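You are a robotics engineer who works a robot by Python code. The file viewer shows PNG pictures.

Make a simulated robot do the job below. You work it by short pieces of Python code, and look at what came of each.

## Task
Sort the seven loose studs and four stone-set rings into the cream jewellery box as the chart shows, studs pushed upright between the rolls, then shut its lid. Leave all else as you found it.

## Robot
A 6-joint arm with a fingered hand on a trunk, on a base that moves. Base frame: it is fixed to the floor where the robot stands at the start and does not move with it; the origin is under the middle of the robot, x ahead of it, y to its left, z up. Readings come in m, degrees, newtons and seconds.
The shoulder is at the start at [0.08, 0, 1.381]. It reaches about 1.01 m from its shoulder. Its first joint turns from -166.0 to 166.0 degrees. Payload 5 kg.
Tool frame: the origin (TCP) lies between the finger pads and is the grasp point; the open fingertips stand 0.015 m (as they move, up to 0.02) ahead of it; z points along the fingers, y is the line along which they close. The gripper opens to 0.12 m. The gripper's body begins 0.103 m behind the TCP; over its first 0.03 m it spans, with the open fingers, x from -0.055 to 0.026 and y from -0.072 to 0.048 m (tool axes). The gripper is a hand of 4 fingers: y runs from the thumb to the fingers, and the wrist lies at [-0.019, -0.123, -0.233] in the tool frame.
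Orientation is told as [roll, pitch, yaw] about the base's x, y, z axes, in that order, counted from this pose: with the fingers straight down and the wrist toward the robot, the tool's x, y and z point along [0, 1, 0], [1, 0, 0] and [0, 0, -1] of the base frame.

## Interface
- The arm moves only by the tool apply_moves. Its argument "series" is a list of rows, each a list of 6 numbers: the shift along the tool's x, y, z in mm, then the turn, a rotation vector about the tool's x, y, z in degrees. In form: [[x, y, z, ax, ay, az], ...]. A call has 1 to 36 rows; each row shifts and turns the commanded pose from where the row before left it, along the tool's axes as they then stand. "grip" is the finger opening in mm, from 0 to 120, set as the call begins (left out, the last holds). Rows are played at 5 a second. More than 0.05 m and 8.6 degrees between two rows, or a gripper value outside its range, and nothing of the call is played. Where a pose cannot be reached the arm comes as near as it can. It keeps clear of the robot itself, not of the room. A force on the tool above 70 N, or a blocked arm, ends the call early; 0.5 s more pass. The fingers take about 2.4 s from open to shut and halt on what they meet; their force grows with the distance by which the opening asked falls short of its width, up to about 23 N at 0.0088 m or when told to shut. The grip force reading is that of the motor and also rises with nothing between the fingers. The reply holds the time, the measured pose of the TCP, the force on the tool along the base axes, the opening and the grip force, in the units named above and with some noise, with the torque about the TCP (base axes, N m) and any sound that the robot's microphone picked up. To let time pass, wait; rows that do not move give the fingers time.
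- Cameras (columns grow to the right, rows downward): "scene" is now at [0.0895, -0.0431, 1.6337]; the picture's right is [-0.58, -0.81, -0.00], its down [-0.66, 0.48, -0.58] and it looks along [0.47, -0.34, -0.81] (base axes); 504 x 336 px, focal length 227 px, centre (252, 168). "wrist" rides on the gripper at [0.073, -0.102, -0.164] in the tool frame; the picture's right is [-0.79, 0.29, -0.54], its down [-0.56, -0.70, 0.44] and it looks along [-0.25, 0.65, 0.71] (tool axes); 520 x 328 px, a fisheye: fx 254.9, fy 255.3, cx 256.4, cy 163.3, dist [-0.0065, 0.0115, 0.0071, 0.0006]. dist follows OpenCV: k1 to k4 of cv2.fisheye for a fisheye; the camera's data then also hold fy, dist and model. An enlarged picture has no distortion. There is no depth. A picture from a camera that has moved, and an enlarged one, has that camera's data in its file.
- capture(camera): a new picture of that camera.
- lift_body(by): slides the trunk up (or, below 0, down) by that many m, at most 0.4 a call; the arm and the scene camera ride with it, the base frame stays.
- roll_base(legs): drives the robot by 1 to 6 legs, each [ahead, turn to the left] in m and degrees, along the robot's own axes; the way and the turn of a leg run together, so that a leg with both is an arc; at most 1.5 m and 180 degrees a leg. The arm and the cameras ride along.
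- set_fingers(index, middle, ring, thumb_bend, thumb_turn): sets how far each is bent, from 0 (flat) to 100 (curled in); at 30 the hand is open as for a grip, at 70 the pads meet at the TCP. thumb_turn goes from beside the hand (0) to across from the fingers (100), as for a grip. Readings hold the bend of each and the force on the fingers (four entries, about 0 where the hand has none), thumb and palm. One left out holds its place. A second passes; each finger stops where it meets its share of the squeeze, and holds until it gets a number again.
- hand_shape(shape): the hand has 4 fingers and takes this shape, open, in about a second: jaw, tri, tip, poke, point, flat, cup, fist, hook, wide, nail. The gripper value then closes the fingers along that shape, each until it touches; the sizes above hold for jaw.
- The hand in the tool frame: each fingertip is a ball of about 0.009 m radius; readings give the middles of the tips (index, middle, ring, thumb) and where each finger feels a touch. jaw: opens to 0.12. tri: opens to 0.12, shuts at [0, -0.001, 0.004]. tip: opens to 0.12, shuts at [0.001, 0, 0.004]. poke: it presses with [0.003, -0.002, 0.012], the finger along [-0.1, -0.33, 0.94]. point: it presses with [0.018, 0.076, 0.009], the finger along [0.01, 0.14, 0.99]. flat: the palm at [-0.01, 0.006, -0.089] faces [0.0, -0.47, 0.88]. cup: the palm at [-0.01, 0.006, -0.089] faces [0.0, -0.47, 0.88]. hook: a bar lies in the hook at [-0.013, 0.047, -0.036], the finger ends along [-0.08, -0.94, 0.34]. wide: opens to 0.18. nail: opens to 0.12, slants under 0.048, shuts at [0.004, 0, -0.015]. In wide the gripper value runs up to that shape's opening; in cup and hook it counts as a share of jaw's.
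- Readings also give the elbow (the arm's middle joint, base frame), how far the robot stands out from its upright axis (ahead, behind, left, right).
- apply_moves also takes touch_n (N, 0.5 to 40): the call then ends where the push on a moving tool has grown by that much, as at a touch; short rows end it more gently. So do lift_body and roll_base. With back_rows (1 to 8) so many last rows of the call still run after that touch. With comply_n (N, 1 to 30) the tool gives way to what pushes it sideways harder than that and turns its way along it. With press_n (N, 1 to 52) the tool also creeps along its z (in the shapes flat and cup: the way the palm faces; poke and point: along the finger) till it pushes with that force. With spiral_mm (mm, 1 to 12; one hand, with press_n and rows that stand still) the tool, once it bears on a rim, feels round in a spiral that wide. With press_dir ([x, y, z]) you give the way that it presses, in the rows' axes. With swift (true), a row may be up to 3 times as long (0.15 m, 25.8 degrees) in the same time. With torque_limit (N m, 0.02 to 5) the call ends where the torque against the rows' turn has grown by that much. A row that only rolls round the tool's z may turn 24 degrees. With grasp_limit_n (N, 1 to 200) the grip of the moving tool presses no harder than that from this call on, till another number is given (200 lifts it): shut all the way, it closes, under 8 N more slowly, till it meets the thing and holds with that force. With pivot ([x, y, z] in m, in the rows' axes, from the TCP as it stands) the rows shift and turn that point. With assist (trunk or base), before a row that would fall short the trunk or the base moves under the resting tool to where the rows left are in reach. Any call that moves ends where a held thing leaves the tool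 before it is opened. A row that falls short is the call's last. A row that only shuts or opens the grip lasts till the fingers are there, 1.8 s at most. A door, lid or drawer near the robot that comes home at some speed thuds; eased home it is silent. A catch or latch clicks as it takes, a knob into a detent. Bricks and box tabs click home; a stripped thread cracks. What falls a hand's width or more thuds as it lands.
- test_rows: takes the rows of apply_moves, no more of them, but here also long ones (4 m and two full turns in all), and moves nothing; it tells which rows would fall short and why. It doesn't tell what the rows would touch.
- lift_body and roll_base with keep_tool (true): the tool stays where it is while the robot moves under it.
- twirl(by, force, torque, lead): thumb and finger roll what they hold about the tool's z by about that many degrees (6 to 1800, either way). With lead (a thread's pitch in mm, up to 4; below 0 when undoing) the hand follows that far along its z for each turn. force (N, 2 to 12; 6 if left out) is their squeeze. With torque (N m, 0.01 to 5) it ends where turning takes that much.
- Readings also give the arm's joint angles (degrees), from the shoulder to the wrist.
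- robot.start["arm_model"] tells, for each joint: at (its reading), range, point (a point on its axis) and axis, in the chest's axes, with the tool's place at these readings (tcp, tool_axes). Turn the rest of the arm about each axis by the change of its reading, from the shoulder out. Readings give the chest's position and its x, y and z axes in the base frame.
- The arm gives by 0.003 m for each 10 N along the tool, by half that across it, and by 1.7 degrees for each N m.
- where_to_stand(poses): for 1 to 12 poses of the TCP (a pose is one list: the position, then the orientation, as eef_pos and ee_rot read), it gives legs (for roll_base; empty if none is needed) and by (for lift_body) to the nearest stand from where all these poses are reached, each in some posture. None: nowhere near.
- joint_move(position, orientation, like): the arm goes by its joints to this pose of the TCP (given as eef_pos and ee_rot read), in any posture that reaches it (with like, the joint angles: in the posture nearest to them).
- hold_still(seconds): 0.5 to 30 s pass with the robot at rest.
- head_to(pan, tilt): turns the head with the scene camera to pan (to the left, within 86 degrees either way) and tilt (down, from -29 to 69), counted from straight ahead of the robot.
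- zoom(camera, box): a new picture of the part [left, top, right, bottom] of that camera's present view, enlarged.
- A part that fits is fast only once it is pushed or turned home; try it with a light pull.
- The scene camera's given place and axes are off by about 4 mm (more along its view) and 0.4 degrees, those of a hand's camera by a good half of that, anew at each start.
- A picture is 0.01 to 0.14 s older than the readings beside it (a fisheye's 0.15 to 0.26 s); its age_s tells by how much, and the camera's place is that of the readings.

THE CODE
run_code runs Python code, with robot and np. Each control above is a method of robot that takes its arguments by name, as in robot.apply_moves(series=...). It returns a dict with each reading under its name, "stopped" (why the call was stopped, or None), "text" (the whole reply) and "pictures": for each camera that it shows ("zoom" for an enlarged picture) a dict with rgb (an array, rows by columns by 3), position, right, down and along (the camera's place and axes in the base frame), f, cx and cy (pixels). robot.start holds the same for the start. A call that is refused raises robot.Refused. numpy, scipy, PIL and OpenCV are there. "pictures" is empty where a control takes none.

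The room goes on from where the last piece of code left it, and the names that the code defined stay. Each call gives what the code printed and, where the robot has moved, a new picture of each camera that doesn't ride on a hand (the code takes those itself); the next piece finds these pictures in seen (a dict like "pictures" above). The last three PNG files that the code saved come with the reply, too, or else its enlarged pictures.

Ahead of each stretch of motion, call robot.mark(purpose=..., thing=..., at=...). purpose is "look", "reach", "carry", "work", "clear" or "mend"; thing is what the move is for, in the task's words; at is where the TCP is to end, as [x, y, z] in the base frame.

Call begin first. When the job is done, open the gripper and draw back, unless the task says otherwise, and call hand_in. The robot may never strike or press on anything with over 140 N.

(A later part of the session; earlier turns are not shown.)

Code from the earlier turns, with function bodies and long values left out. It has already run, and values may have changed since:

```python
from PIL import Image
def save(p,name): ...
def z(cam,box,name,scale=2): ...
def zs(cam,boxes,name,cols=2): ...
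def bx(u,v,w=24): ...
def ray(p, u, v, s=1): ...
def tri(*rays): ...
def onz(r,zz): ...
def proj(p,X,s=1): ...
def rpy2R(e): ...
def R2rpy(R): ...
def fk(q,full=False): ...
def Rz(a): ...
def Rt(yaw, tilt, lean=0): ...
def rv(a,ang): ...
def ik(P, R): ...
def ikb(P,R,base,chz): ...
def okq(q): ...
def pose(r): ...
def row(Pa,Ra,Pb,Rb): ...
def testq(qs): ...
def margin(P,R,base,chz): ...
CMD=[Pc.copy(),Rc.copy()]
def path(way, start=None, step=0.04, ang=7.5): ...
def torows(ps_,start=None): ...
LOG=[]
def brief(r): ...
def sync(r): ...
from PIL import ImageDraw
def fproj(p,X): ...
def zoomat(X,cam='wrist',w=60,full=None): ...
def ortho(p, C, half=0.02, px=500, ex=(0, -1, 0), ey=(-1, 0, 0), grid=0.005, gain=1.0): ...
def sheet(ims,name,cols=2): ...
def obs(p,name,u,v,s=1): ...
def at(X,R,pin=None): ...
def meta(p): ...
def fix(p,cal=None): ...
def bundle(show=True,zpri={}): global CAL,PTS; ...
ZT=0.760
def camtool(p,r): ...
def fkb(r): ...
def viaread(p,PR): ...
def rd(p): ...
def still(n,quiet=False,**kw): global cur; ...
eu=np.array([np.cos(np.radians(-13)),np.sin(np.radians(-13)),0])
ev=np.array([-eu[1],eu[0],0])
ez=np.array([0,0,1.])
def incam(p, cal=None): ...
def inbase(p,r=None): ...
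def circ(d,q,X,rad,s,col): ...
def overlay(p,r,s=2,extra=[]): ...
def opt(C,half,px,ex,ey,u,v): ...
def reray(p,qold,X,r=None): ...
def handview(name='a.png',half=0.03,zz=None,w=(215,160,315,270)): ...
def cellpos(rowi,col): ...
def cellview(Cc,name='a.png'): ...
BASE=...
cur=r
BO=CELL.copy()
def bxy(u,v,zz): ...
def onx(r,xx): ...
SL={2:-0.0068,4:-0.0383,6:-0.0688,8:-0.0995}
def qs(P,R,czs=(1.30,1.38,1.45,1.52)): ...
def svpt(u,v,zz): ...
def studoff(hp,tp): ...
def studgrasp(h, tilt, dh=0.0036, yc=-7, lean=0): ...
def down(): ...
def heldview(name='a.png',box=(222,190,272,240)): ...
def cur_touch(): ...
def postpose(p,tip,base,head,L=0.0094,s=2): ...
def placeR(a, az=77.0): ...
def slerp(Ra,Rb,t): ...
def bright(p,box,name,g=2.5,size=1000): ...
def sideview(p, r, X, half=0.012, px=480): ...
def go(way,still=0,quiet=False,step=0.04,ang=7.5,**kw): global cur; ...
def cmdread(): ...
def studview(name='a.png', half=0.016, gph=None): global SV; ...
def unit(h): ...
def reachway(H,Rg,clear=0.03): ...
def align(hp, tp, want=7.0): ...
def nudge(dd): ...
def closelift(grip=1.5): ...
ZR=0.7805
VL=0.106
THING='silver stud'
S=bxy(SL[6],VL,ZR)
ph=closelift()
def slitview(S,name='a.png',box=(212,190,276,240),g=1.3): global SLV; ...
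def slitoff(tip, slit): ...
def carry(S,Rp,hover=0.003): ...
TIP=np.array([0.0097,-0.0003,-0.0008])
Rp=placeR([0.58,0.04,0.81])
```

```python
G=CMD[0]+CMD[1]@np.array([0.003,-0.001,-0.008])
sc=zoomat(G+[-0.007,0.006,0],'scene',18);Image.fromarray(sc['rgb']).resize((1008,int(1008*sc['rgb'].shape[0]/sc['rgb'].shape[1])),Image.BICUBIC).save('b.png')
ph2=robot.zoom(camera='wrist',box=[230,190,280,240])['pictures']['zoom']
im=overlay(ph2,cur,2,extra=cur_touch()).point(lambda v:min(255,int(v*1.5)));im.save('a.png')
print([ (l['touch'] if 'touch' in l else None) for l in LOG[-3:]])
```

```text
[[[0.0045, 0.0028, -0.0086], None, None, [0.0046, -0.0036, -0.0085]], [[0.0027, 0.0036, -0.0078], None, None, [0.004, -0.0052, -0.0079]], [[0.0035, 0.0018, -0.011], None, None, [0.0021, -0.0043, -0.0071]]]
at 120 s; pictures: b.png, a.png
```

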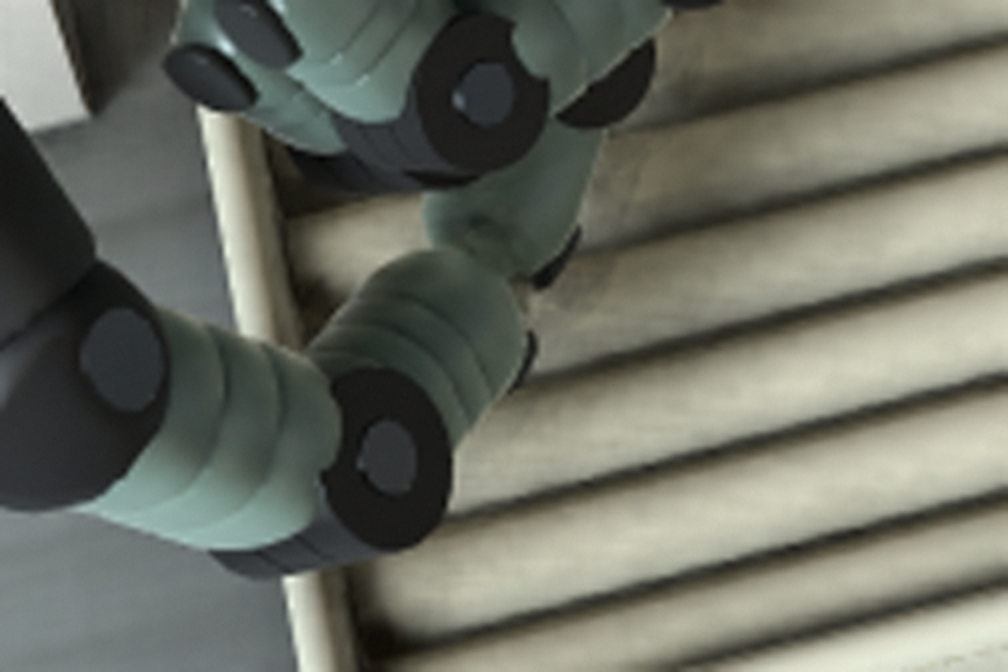

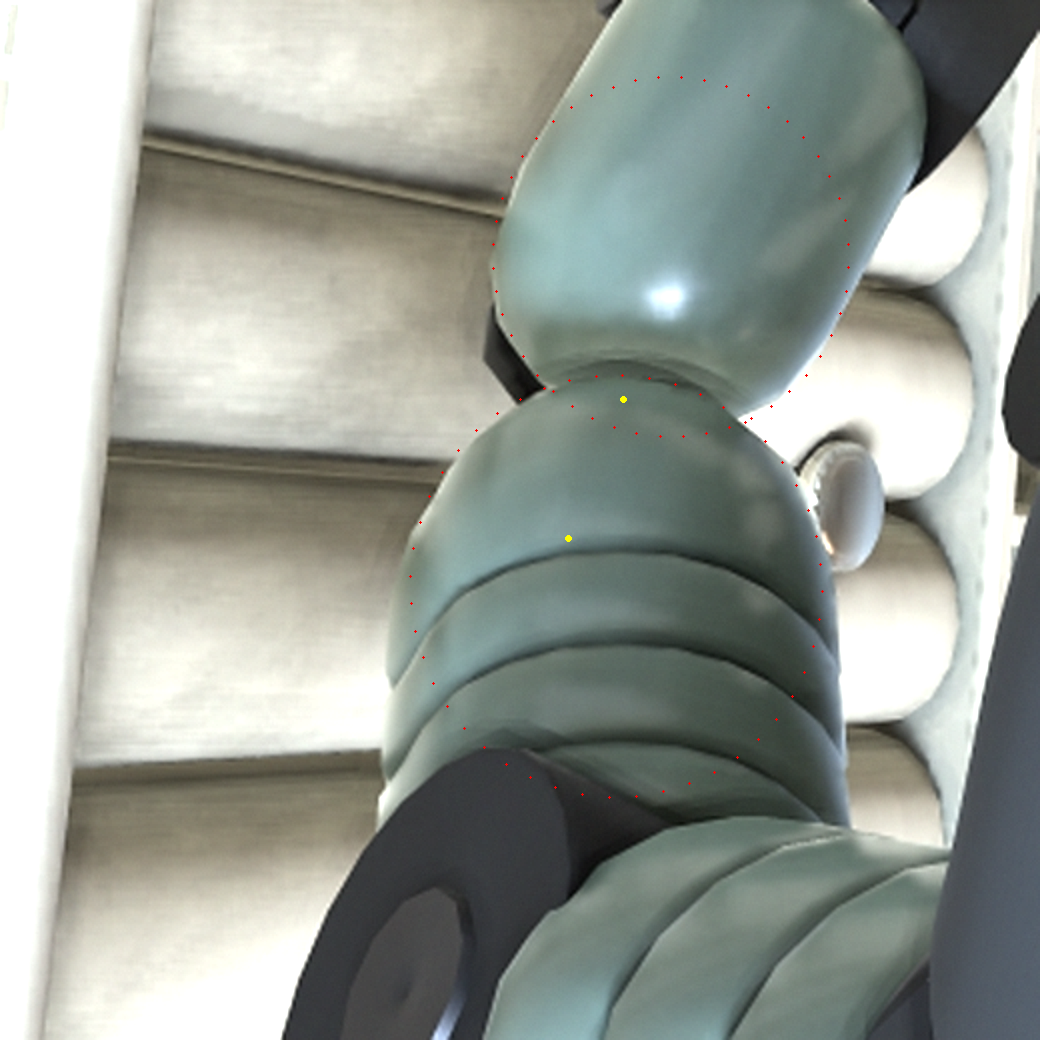

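```python
def avgzoom(cam,box,n=8):
    ps=[robot.zoom(camera=cam,box=box)['pictures']['zoom'] for _ in range(n)]
    p=dict(ps[0]);p['rgb']=np.mean([x['rgb'] for x in ps],0);print('noise',np.std(ps[0]['rgb'].astype(float)-ps[-1]['rgb']));return p
full=robot.capture(camera='scene')['pictures']['scene']
u,v=fproj(full,G+[-0.007,0.006,0]);print(u,v)
sc=avgzoom('scene',[float(u-6),float(v-4),float(u+6),float(v+4)])
print(sc['f'],sc['rgb'].shape)
a=sc['rgb'];a=np.clip((a-30)*1.7,0,255).astype('u1')
im=Image.fromarray(a).resize((1008,672),Image.BICUBIC);d=ImageDraw.Draw(im)
Pm,Rm=pose(cur)
for k in (0,3):
    w=proj(sc,Pm+Rm@np.array(cur['fingertips'][k]),2);print(k,w)
for nm,vv in (('x',[1,0,0]),('y',[0,1,0]),('z',[0,0,1])): print(nm,proj(sc,G+Rm@np.array(vv)*0.0094,2)-proj(sc,G,2))
print(proj(sc,G,2))
im.save('a.png')
```

```text
201.15085788274868 186.95766402422976
noise 1.1313319944083222
3629.5 (336, 504, 3)
0 [503.2654 162.7812]
3 [436.5211 286.5769]
x [-51.7034   6.5238]
y [ 32.6464 -65.8277]
z [53.6397 44.4022]
[526.0087 266.0566]
at 120 s; pictures: a.png
```

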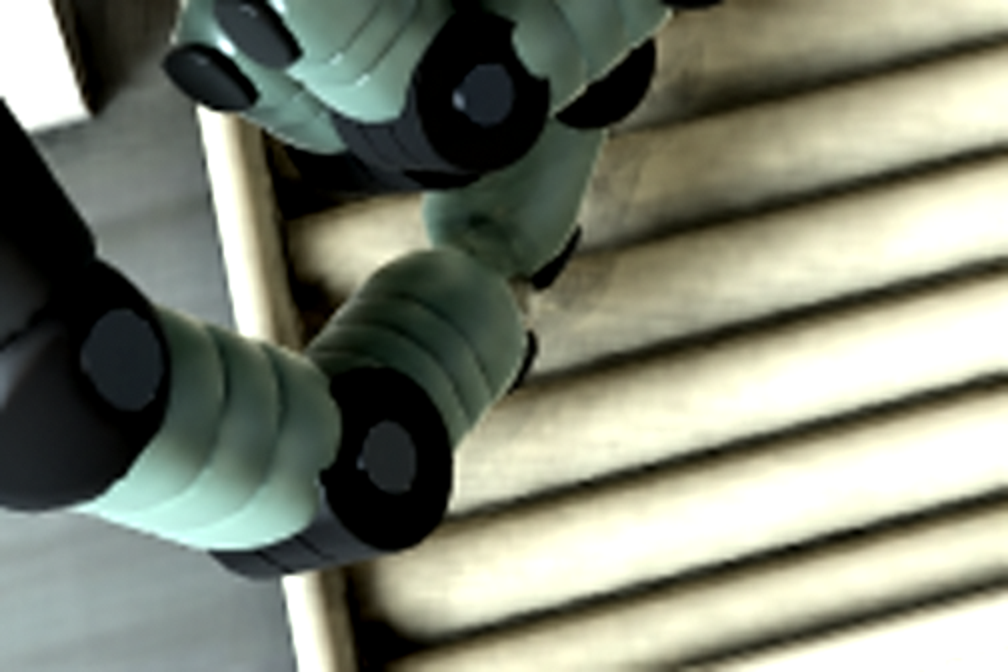

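```python
from scipy.ndimage import gaussian_filter
a=sc['rgb'][115:205,235:325];g=a.mean(2)
e=np.clip(128+(g-gaussian_filter(g,6))*7,0,255).astype('u1')
c=np.clip((a-50)*2.2,0,255).astype('u1')
sheet([Image.fromarray(c).resize((630,630),Image.BICUBIC),Image.fromarray(e).convert('RGB').resize((630,630),Image.BICUBIC)],'a.png')
pwz=avgzoom('wrist',[240,196,266,222],4)
Image.fromarray(np.clip(pwz['rgb']*2.2,0,255).astype('u1')).resize((900,900),Image.BICUBIC).save('b.png')
```

```text
noise 1.5203679668482304
at 120 s; pictures: a.png, b.png
```

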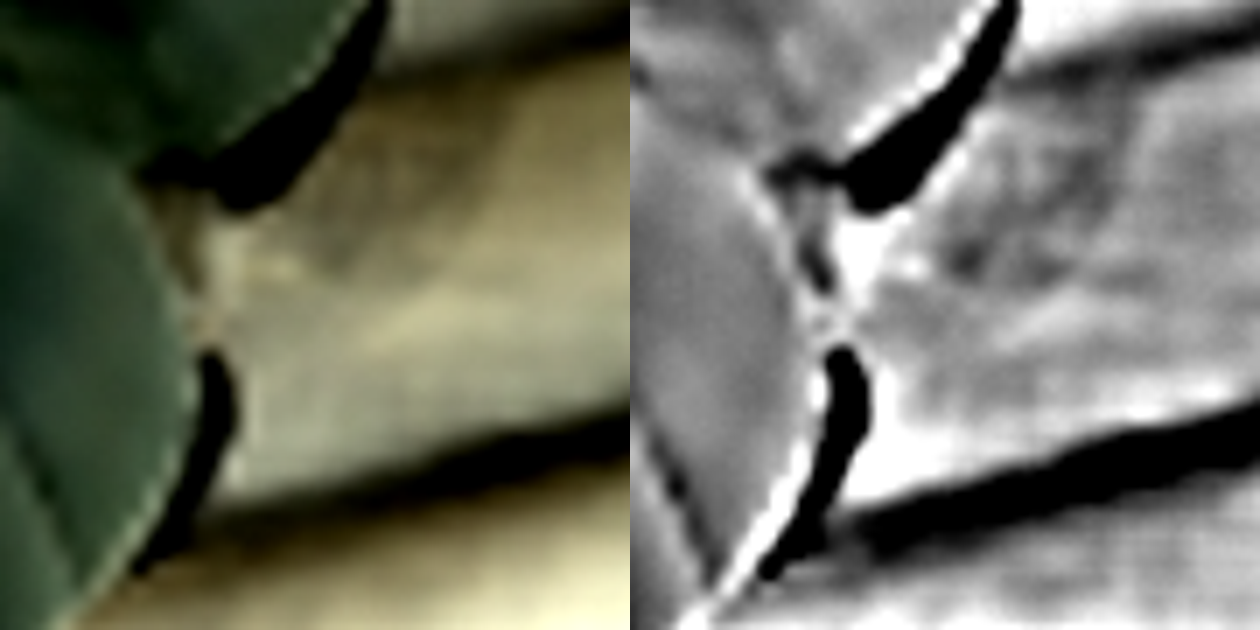

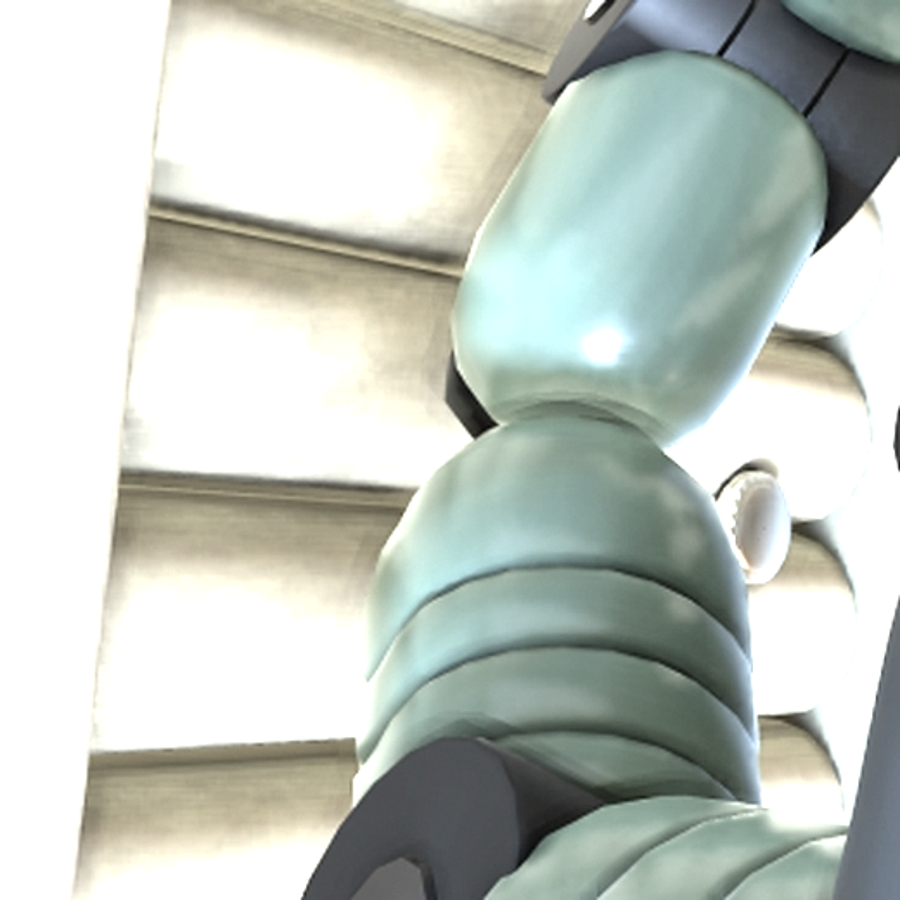

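```python
HD=np.array([0.003,-0.001,-0.009])
Rd=Rt(-25,15);D=np.array([0.466,-0.614,ZT+0.0095])
robot.mark(purpose='mend',thing='silver stud',at=list(at(D,Rd,HD)[0]))
G0=CMD[0]+CMD[1]@HD
way=[at(G0+[0,0,0.018],CMD[1],HD),at(G0+(D-G0)*0.2+[0,0,0.035],slerp(CMD[1],Rd,0.2),HD),at(D+[0.008,0.025,0.04],slerp(CMD[1],Rd,0.9),HD),at(D+[0,0,0.015],Rd,HD),at(D,Rd,HD)+(0.008,)]
t=robot.test_rows(series=torows(path(way)))['text'];print(t)
if t.startswith('every'):
    r=go(way)
    r=go([(CMD[0]-0.008*ez,CMD[1],0.0015)],touch_n=1.5)
    p=studview('b.png')
    r=still(3,grip=20)
    p=studview()
```

```text
every row is in reach
fingertips at the last pose, as now bent (base frame): [[0.474, -0.617, 0.775], [0.452, -0.638, 0.819], [0.439, -0.658, 0.821], [0.456, -0.611, 0.776]]
t 123.3 pos [0.4676, -0.6156, 0.7597] rot [15.2, -0.1, -25.1] F [0.9, 0.3, -0.4] open 0.0 gf 2.9 ff [3.4, 0.1, 0.0, 0.1, 3.4, 0.1] stop None
  tips [0.0051, 0.0084, -0.0143] [0.0031, -0.0106, -0.0161] q [-31.1, 3.2, 0.0, 107.2, 26.0, -80.1, -15.8] chz 1.3023
   ['touch: [[0.0051, 0.0019, -0.0109], -, -, [0.0032, -0.0053, -0.0063]]', "joints allow a turn about the tool's z of: [90.0, -90.0]"]
t 124.5 pos [0.4672, -0.6159, 0.7584] rot [15.1, -0.1, -25.2] F [-0.1, 0.5, 0.3] open 0.0 gf 2.7 ff [2.6, 0.0, 0.0, 0.0, 2.8, 0.1] stop stopped in row 4: the force on the tool changed by as much as was asked; the commanded pose now lies on the row's line, as far along as the tool got
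  tips [0.005, 0.0089, -0.0146] [0.0052, -0.0112, -0.018] q [-31.2, 3.1, 0.0, 107.0, 25.9, -79.8, -15.9] chz 1.3023
   ['touch: [[0.0053, 0.0017, -0.0119], -, -, [0.0042, -0.0057, -0.0068]]', "joints allow a turn about the tool's z of: [90.0, -90.0]", "stopped in row 4: the force on the tool changed by as much as was asked; the commanded pose now lies on the row's line, as far along as the tool got"]
grip point height 8.2 (cmd 8.2, read 8.2)
t 126.3 pos [0.4673, -0.616, 0.7584] rot [15.1, -0.1, -25.2] F [0.3, 0.2, 0.0] open 0.0203 gf 0.1 ff [0.0, 0.0, 0.1, 0.0, 0.1, 0.0] stop None
  tips [0.0039, 0.019, -0.0143] [0.0025, -0.0206, -0.0171] q [-31.2, 3.1, 0.0, 107.0, 25.9, -79.8, -15.9] chz 1.3023
   ['mean force: [0.1, 0.11, 0.02]', "joints allow a turn about the tool's z of: [90.0, -90.0]"]
grip point height 8.2 (cmd 8.2, read 8.2)
at 126 s; pictures: scene, b.png, a.png
```

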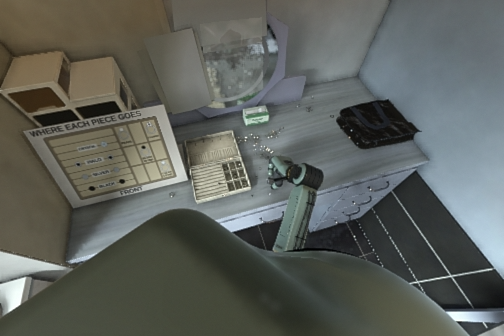

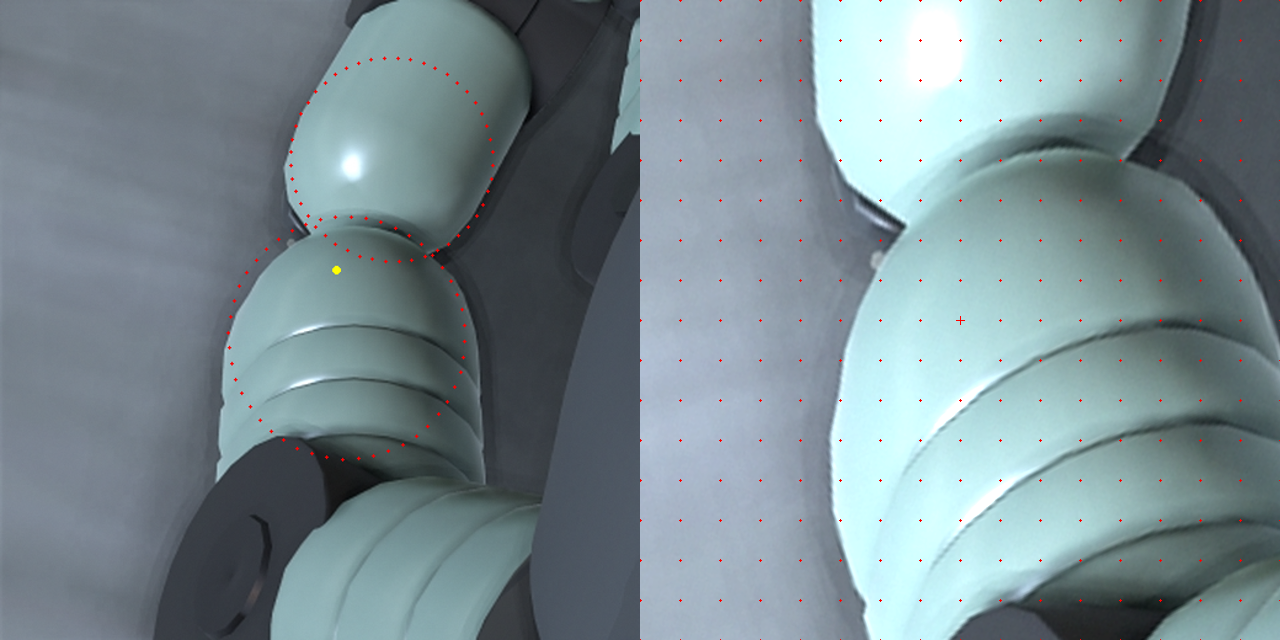

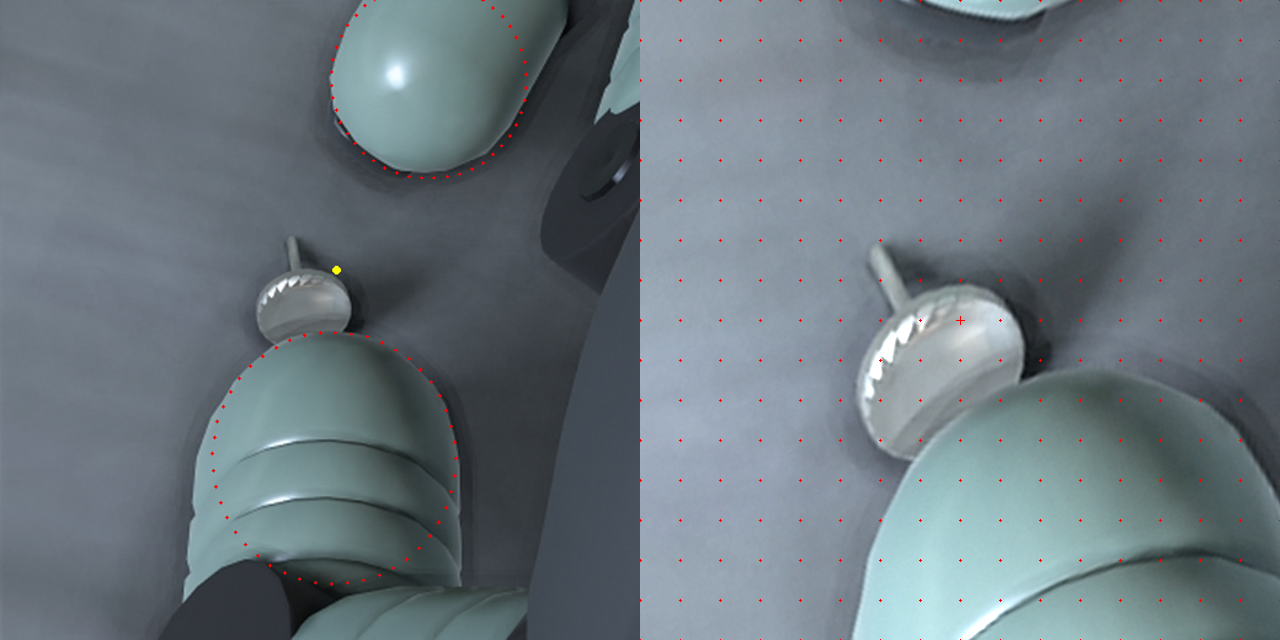

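```python
d,ang=studoff((941,373),(876,247))
H=SV['Cn']+d;h=np.degrees(np.arctan2(SV['ex'][1],SV['ex'][0]))+ang;print(H,h)
Rg,GP,hv=studgrasp(h,30,dh=0.0038,yc=-9);print(GP)
robot.mark(purpose='reach',thing='silver stud',at=list(at(H,Rg,GP)[0]))
way=[at(H+0.014*ez,slerp(CMD[1],Rg,0.1),GP),at(H+0.014*ez,slerp(CMD[1],Rg,0.85),GP),at(H+0.004*ez,Rg,GP)]
t=robot.test_rows(series=torows(path(way)))['text'];print(t)
if t.startswith('every'):
    r=go(way,grip=14)
    r=go([(CMD[0]-0.008*ez,CMD[1],0.0015)],touch_n=1.5)
    p=studview(gph=0.00485)
```

```text
off along h 0.95, across -2.65 mm, yaw -72.6, len 9.92
[ 0.4654 -0.6123  0.7643] -7.776185800568058
[ 0.0046 -0.0008 -0.0087]
every row is in reach
fingertips at the last pose, as now bent (base frame): [[0.456, -0.629, 0.772], [0.43, -0.597, 0.801], [0.408, -0.586, 0.799], [0.465, -0.59, 0.774]]
t 129.3 pos [0.4638, -0.6127, 0.759] rot [29.8, -0.1, -106.8] F [0.8, 0.2, -0.1] open 0.0145 gf 0.1 ff [0.1, 0.0, 0.0, 0.1, 0.1, 0.0] stop None
  tips [0.0054, 0.0163, -0.0144] [0.0031, -0.0162, -0.0169] q [-59.3, -6.2, 0.0, 112.4, -36.3, -77.0, 95.5] chz 1.3023
   ["joints allow a turn about the tool's z of: [60.0, -50.0]"]
t 130.6 pos [0.4647, -0.6117, 0.7547] rot [29.7, -0.1, -106.6] F [-0.7, 0.4, 2.0] open 0.0141 gf 0.0 ff [0.1, 0.0, 0.0, 0.0, 1.7, 0.0] stop stopped in row 4: the force on the tool changed by as much as was asked; the commanded pose now lies on the row's line, as far along as the tool got
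  tips [0.0054, 0.0163, -0.0144] [0.0031, -0.0162, -0.0169] q [-59.1, -6.2, 0.0, 111.9, -36.1, -76.6, 95.3] chz 1.3023
   ['touch: [-, -, -, [-0.0024, -0.0164, -0.0072]]', "joints allow a turn about the tool's z of: [60.0, -50.0]", "stopped in row 4: the force on the tool changed by as much as was asked; the commanded pose now lies on the row's line, as far along as the tool got"]
grip point height 4.9 (cmd 4.5, read 4.5)
at 131 s; pictures: scene, a.png
```

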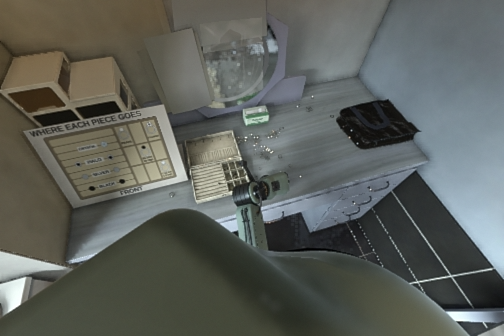

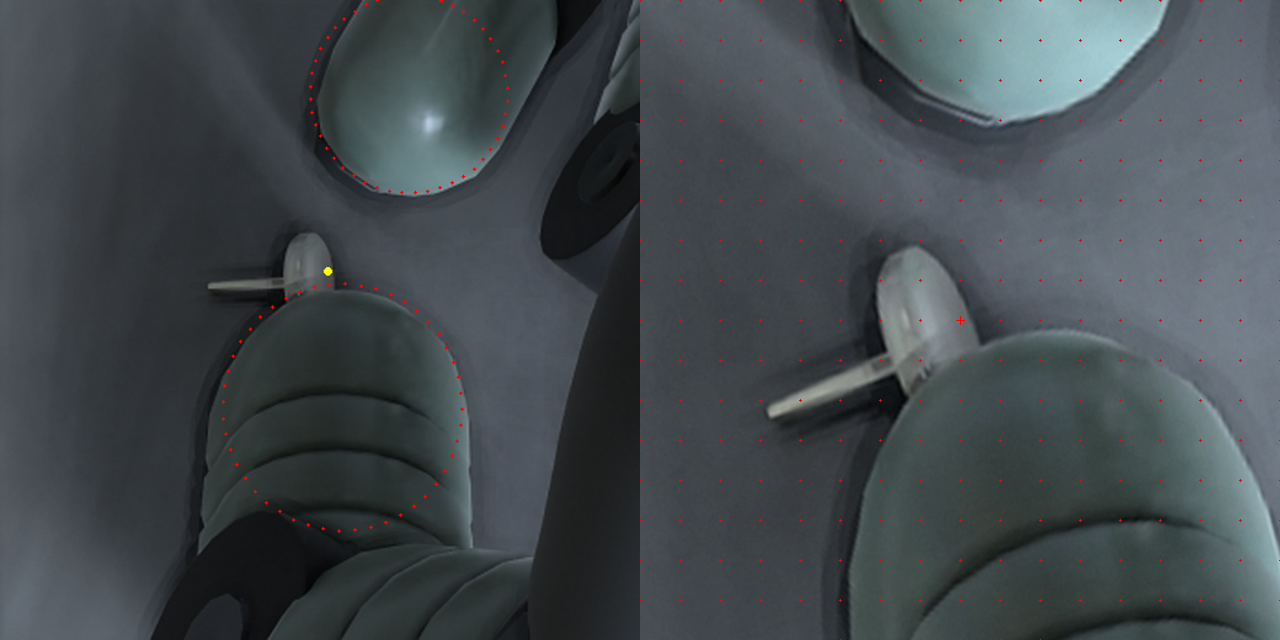

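```python
d,ang=studoff((929,343),(768,414))
r=nudge(d)
p=studview(gph=0.00485)
```

```text
off along h 1.55, across -1.15 mm, yaw 8.7, len 9.59
t 132.1 pos [0.4683, -0.6115, 0.7556] rot [29.7, -0.1, -106.6] F [-0.7, -0.4, 0.4] open 0.014 gf 0.1 ff [0.0, 0.0, 0.0, 0.0, 0.6, 0.0] stop stopped in row 5: the force on the tool changed by as much as was asked; the commanded pose now lies on the row's line, as far along as the tool got
  tips [0.0054, 0.0163, -0.0144] [0.0031, -0.0162, -0.0169] q [-59.4, -5.8, 0.0, 111.6, -36.3, -76.8, 95.6] chz 1.3023
   ['touch: [-, -, -, [-0.0026, -0.0165, -0.0068]]', "joints allow a turn about the tool's z of: [60.0, -50.0]", "stopped in row 5: the force on the tool changed by as much as was asked; the commanded pose now lies on the row's line, as far along as the tool got"]
grip point height 4.9 (cmd 5.4, read 5.4)
at 132 s; pictures: scene, a.png
```

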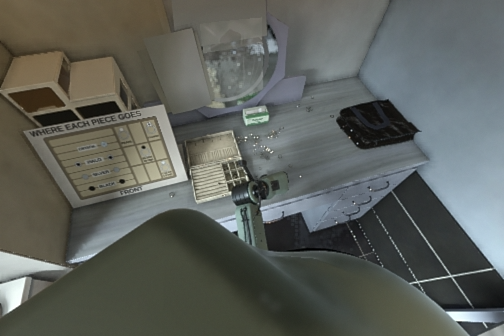

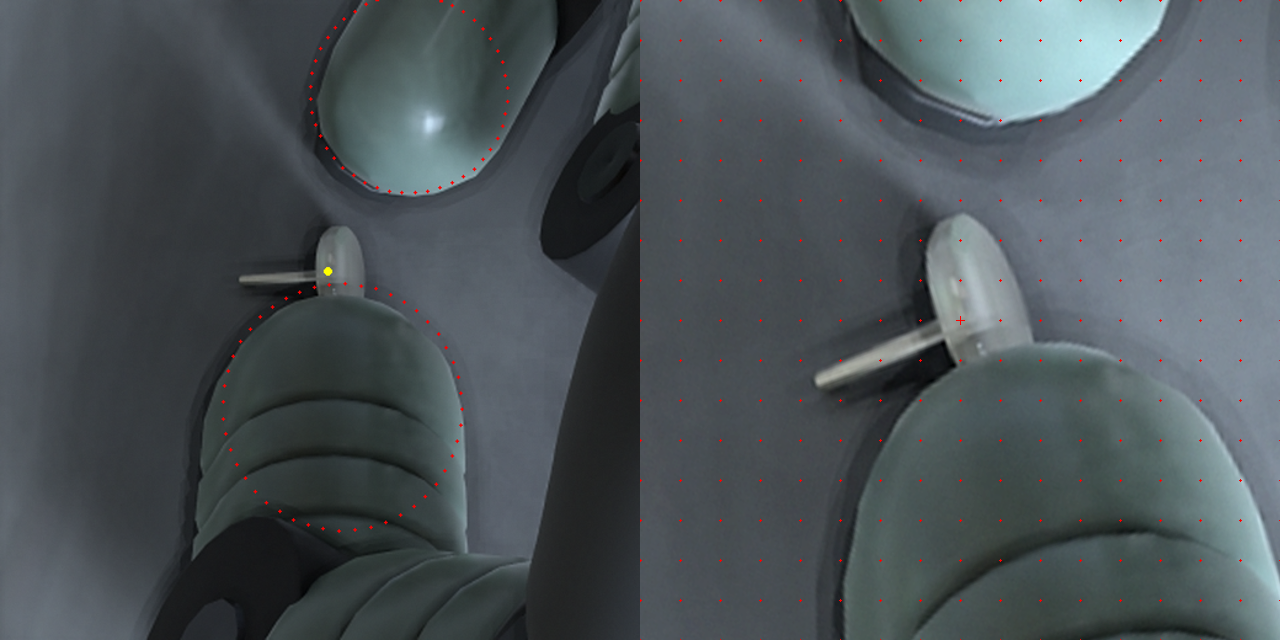

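```python
d,ang=studoff((979,311),(816,383))
r=go([(CMD[0]+d*0.9,CMD[1])],still=1)
p=studview(gph=0.00485)
```

```text
off along h -0.95, across 0.45 mm, yaw 8.7, len 9.63
t 132.7 pos [0.4672, -0.612, 0.7547] rot [29.7, -0.1, -106.6] F [0.2, -0.9, 1.0] open 0.014 gf 0.1 ff [0.1, 0.0, 0.0, 0.1, 0.8, 0.0] stop None
  tips [0.0054, 0.0163, -0.0144] [0.0028, -0.0167, -0.0163] q [-59.5, -6.0, 0.0, 111.7, -36.3, -76.8, 95.6] chz 1.3023
   ['touch: [-, -, -, [-0.0026, -0.0149, -0.0069]]', "joints allow a turn about the tool's z of: [60.0, -50.0]"]
grip point height 4.9 (cmd 5.1, read 4.5)
at 133 s; pictures: scene, a.png
```

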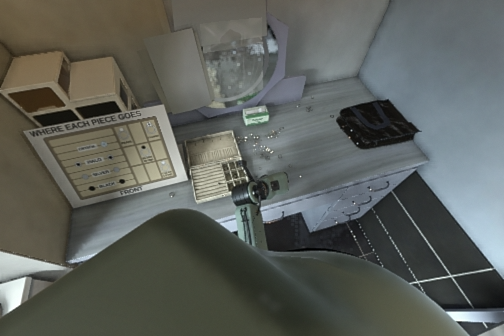

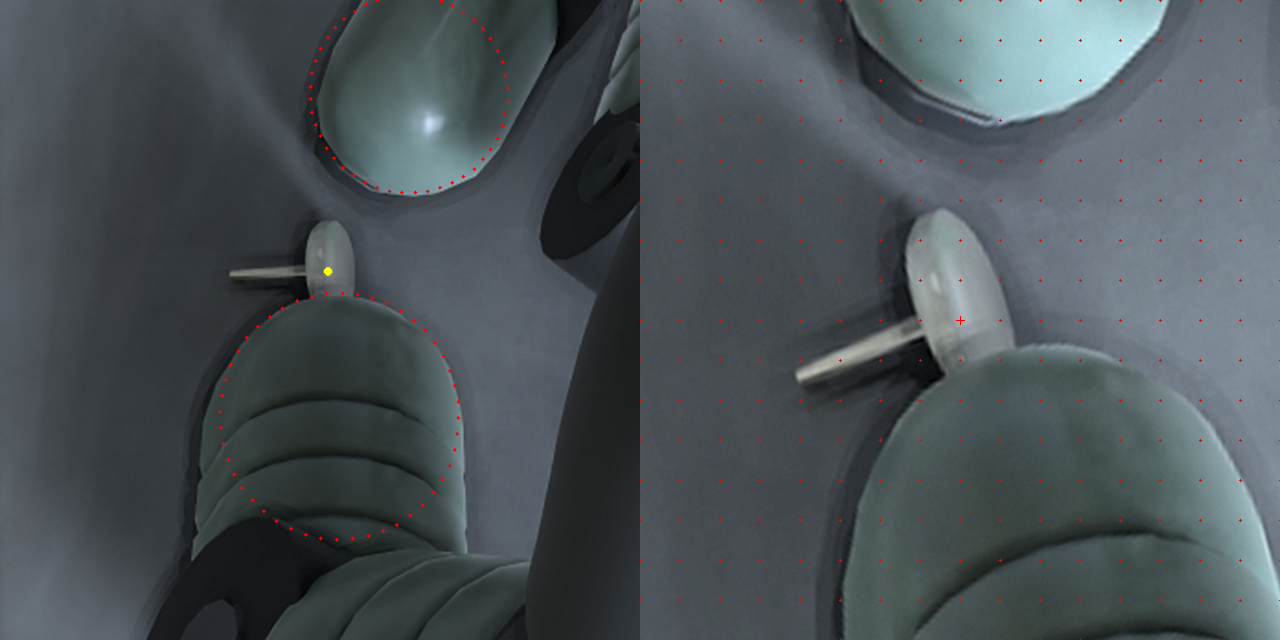

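```python
ph=closelift()
```

```text
t 134.4 pos [0.4672, -0.612, 0.7546] rot [29.7, -0.1, -106.6] F [-0.3, 0.4, -0.4] open 0.0002 gf 4.0 ff [0.1, 0.0, 0.0, 0.0, 0.0, 0.0] stop None
  tips [0.0057, 0.0052, -0.0156] [0.0025, -0.0091, -0.0176] q [-59.5, -6.0, 0.0, 111.7, -36.3, -76.8, 95.6] chz 1.3023
   ['mean force: [0.07, 0.29, 0.68]', "joints allow a turn about the tool's z of: [60.0, -50.0]"]
NOT HELD
grip point height 5.1 (cmd 5.1, read 4.4)
at 134 s; pictures: scene, a.png
```

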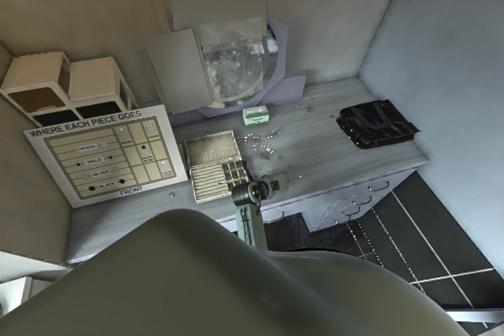

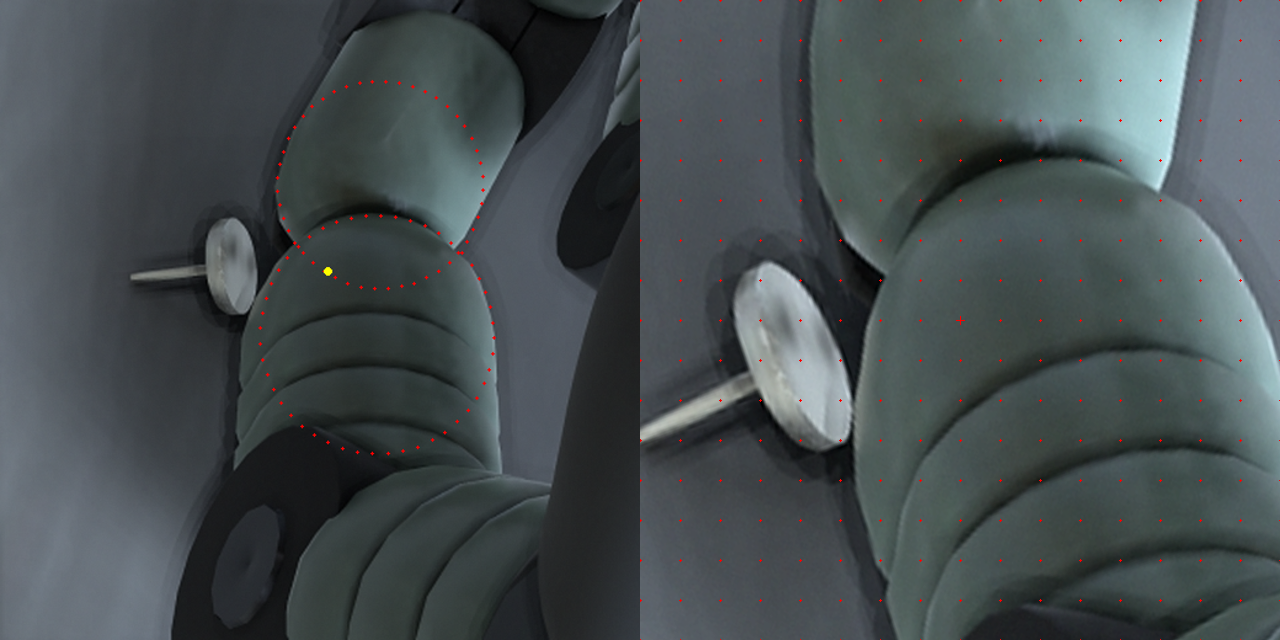

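```python
d,ang=studoff((793,357),(632,441))
H=SV['Cn']+d;h=np.degrees(np.arctan2(SV['ex'][1],SV['ex'][0]))+ang;print(H,h)
zc=(CMD[0]+CMD[1]@GP)[2]
Rg,GP,hv=studgrasp(h,30,dh=0.0029,yc=-10);print(GP)
robot.mark(purpose='mend',thing='silver stud',at=list(at(H,Rg,GP)[0]))
r=still(1,grip=10,quiet=True)
r=go([at([H[0],H[1],zc+0.0005],Rg,GP)+(0.004,),at([H[0],H[1],zc+0.0005],Rg,GP),at([H[0],H[1],zc-0.003],Rg,GP)+(0.001,)],touch_n=1.5)
p=studview(gph=0.00485)
```

```text
off along h 8.35, across -1.85 mm, yaw 12.8, len 9.84
[ 0.4758 -0.6115  0.7643] -3.794690208253426
[ 0.0038 -0.0007 -0.0092]
t 137.6 pos [0.4751, -0.6127, 0.7554] rot [30.2, 0.3, -103.8] F [-0.5, -0.9, 1.2] open 0.0104 gf 0.0 ff [0.0, 0.1, 0.0, 0.0, 1.2, 0.0] stop stopped in row 7: the force on the tool changed by as much as was asked; the commanded pose now lies on the row's line, as far along as the tool got
  tips [0.0051, 0.0156, -0.0146] [0.0028, -0.015, -0.0161] q [-58.4, -5.7, 0.0, 111.3, -34.2, -74.3, 92.9] chz 1.3023
   ['touch: [-, -, -, [-0.0017, -0.0118, -0.0068]]', "joints allow a turn about the tool's z of: [70.0, -50.0]", "stopped in row 7: the force on the tool changed by as much as was asked; the commanded pose now lies on the row's line, as far along as the tool got"]
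grip point height 4.9 (cmd 5.2, read 5.2)
at 138 s; pictures: scene, a.png
```

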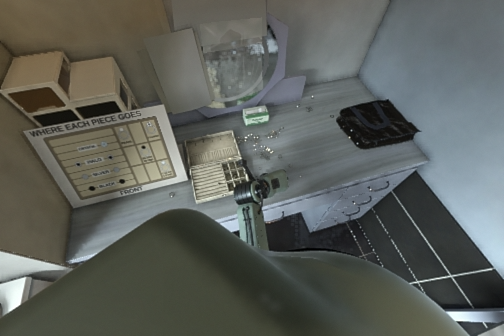

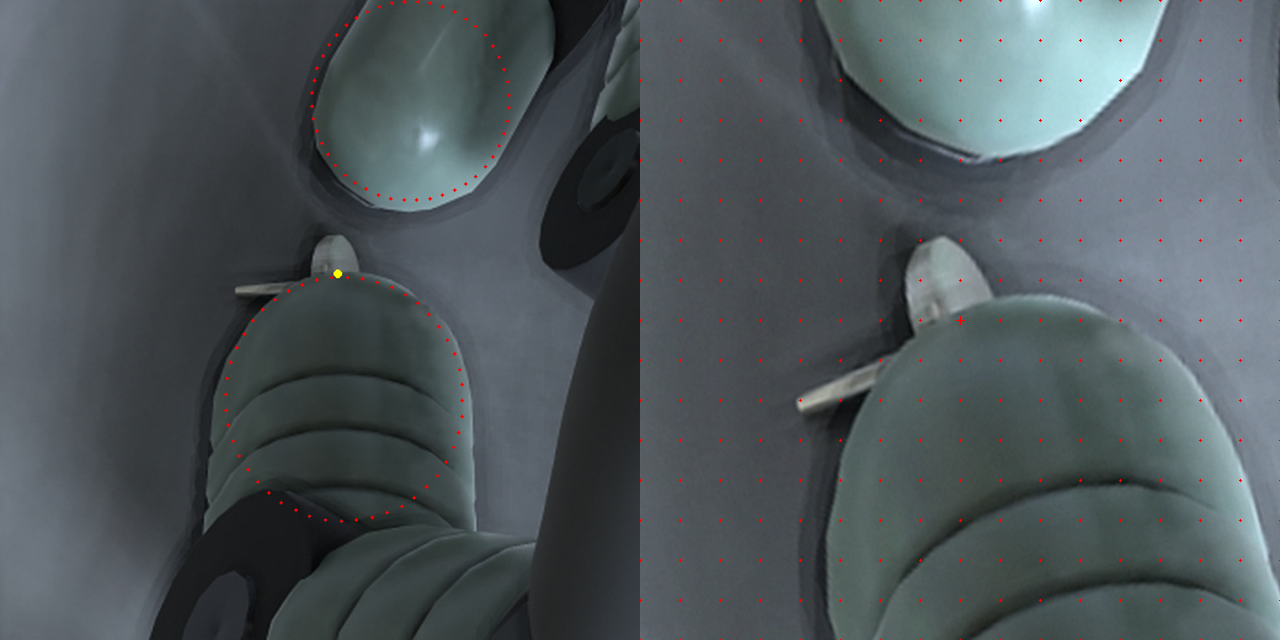

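```python
d,ang=studoff((959,333),(797,407))
r=go([(CMD[0]+d,CMD[1])],quiet=True)
p=studview('b.png',gph=0.00485)
def closelift(grip=1.5,lim=3):
    r=still(2,grip=grip,grasp_limit_n=lim)
    p0=robot.zoom(camera='wrist',box=[222,190,272,240])['pictures']['zoom'];o0=overlay(p0,cur,1,extra=cur_touch())
    if len(cur_touch())<2 or min(r['finger forces'][0],r['finger forces'][4])<0.5:
        print('NOT HELD');studview();return None
    robot.mark(purpose='carry',thing=THING,at=list(S))
    r=go([(CMD[0]+[0,0,0.004],CMD[1],0.004),(CMD[0]+[0,0,0.03],CMD[1],0.013)])
    ph=robot.zoom(camera='wrist',box=[222,190,272,240])['pictures']['zoom']
    sheet([o0,overlay(ph,cur,1,extra=cur_touch())],'a.png');return ph
ph=closelift()
```

```text
off along h 0.05, across -0.65 mm, yaw 9.8, len 9.64
grip point height 4.9 (cmd 5.3, read 5.3)
t 139.5 pos [0.4749, -0.612, 0.7558] rot [30.2, 0.3, -103.8] F [-0.6, 0.3, 1.5] open 0.001 gf 2.5 ff [3.5, 0.0, 0.0, 0.0, 3.2, 0.0] stop None
  tips [0.0045, 0.01, -0.0142] [0.0029, -0.0111, -0.0159] q [-58.6, -5.7, 0.0, 111.4, -34.3, -74.4, 93.0] chz 1.3023
   ['mean force: [-0.24, 0.13, 1.2]', 'touch: [[0.0039, 0.0045, -0.0079], -, -, [0.0047, -0.0038, -0.0076]]', "joints allow a turn about the tool's z of: [70.0, -50.0]"]
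t 140.6 pos [0.4744, -0.6107, 0.7865] rot [30.1, 0.3, -103.8] F [0.4, 0.8, -0.5] open 0.0004 gf 3.3 ff [3.0, 0.1, 0.1, 0.1, 2.9, 0.0] stop None
  tips [0.0045, 0.01, -0.0142] [0.0019, -0.012, -0.0156] q [-58.6, -4.8, 0.0, 115.7, -33.6, -78.8, 90.1] chz 1.3023
   ['touch: [[0.0041, 0.0039, -0.0077], -, -, [0.0045, -0.004, -0.0085]]', "joints allow a turn about the tool's z of: [50.0, -200.0]"]
at 141 s; pictures: scene, b.png, a.png
```

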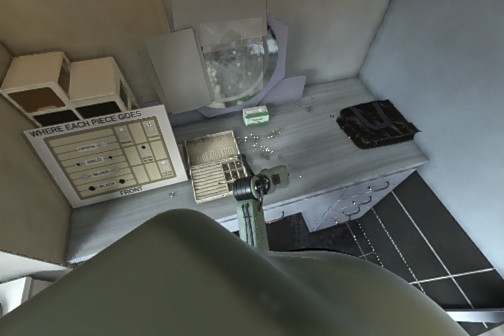

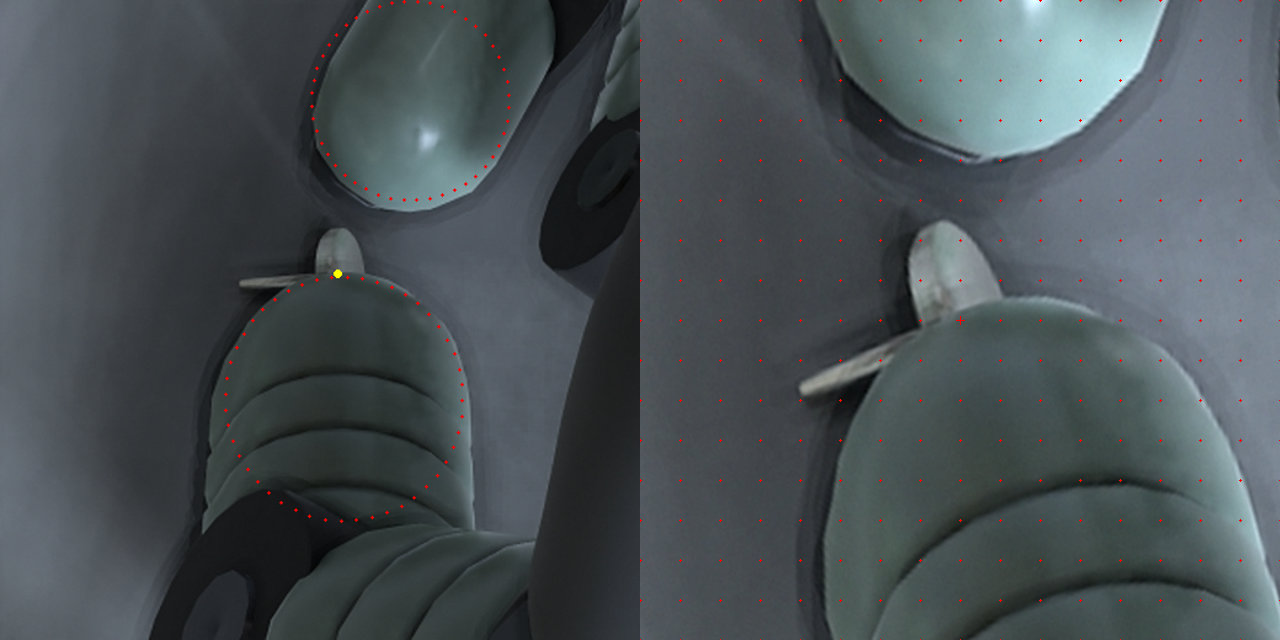

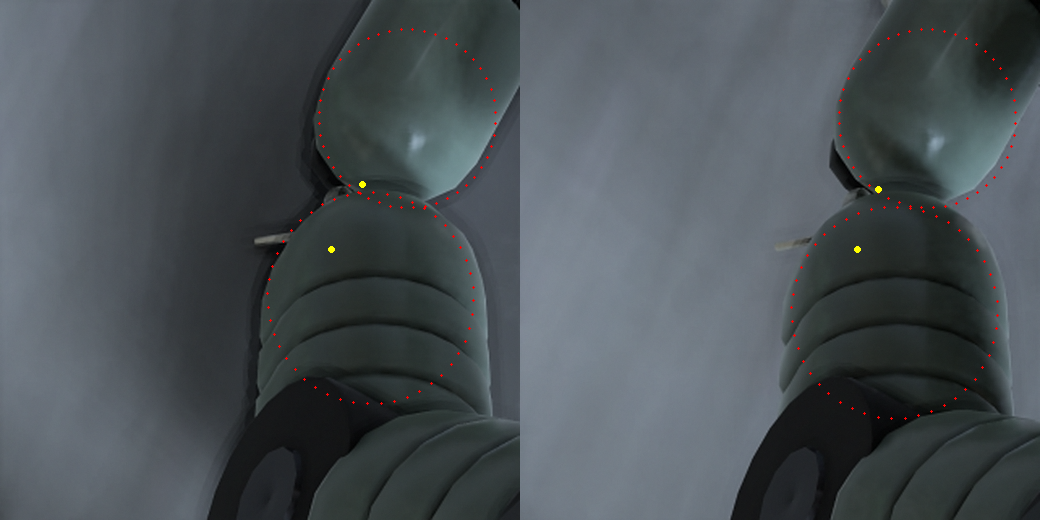

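```python
for hd in ([0.005,-0.0005,-0.008],[0.0055,-0.0005,-0.0075]): hp,TIP,AT=postpose(ph,(254,248),(290,240.5),hd,s=1)
hp,TIP,AT=postpose(ph,(254,248),(290,240.5),[0.0052,-0.0005,-0.0078],s=1)
Rp=placeR(AT);print(R2rpy(Rp))
r=carry(S,Rp)
ps_=slitview(S)
```

```text
head off plane -1.04 mm, across-view 9.07 mm; tip [ 0.0098 -0.0043 -0.0008] a [ 0.5808 -0.3257  0.7461] tilt from z 37.9 side -19.0
head off plane -1.27 mm, across-view 8.45 mm; tip [ 0.0092 -0.0034  0.0007] a [ 0.4793 -0.2091  0.8523] tilt from z 29.4 side -12.1
head off plane -1.13 mm, across-view 8.82 mm; tip [ 0.0095 -0.0039 -0.0001] a [ 0.5362 -0.273   0.7987] tilt from z 33.9 side -15.8
[-33.8765 -15.8429 -53.1242]
t 144.0 pos [0.5498, -0.3649, 0.7884] rot [-33.7, -15.9, -53.2] F [-0.1, 0.1, 0.1] open 0.0003 gf 2.9 ff [2.9, 0.0, 0.0, 0.0, 2.7, 0.0] stop None
  tips [0.0045, 0.01, -0.0142] [0.0019, -0.012, -0.0156] q [-100.7, 18.6, 0.0, 81.6, -63.4, -107.5, 50.3] chz 1.3023
   ['mean force: [0.32, -0.12, 0.29]', 'touch: [[0.0049, 0.0035, -0.0063], -, -, [0.0042, -0.0041, -0.0081]]', "joints allow a turn about the tool's z of: [20.0, -120.0]"]
tip vs slot: u 0.5 v 0.4 z 2.5 cam u 0.5
at 144 s; pictures: scene, a.png
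```

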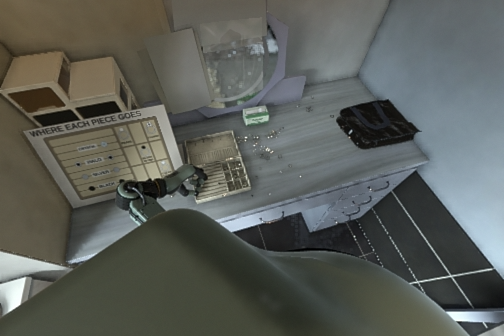

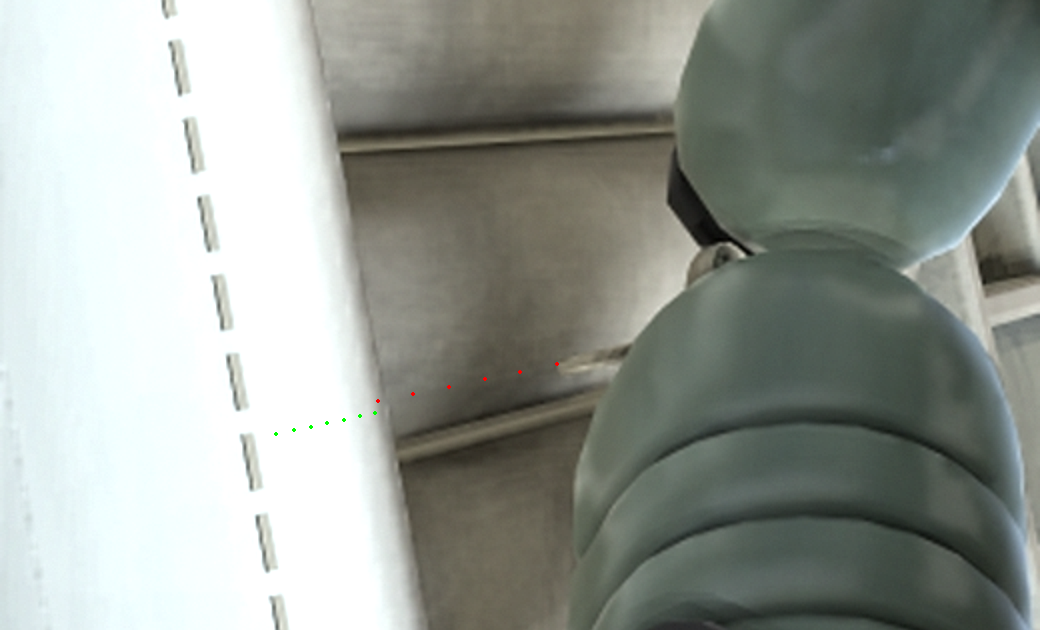

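```python
du=slitoff((560,368),(520,421))
T=SLV[2]+du-0.002*ev;T[2]=ZR+0.0005
Rp=placeR([0.545,-0.17,0.82],az=85);print(R2rpy(Rp))
robot.mark(purpose='work',thing='silver stud',at=list(at(T-0.005*ez,Rp,TIP)[0]))
r=go([at(T,Rp,TIP)],ang=5,touch_n=2.5,still=1)
ps_=slitview(S)
```

```text
shift u -2.32 slit at u -70.8
[-33.6094  -9.7961 -43.329 ]
t 145.0 pos [0.5483, -0.3667, 0.7858] rot [-33.8, -10.0, -43.2] F [0.7, -0.6, -0.6] open 0.0003 gf 3.1 ff [2.8, 0.1, 0.0, 0.1, 2.7, 0.0] stop None
  tips [0.0045, 0.01, -0.0142] [0.0019, -0.012, -0.0156] q [-99.5, 14.5, 0.0, 90.0, -58.4, -102.1, 39.4] chz 1.3023
   ['touch: [[0.0039, 0.0033, -0.0067], -, -, [0.0041, -0.0032, -0.0078]]', "joints allow a turn about the tool's z of: [30.0, -110.0]"]
tip vs slot: u -1.8 v -1.1 z 0.1 cam u -27.5
at 145 s; pictures: scene, a.png
```

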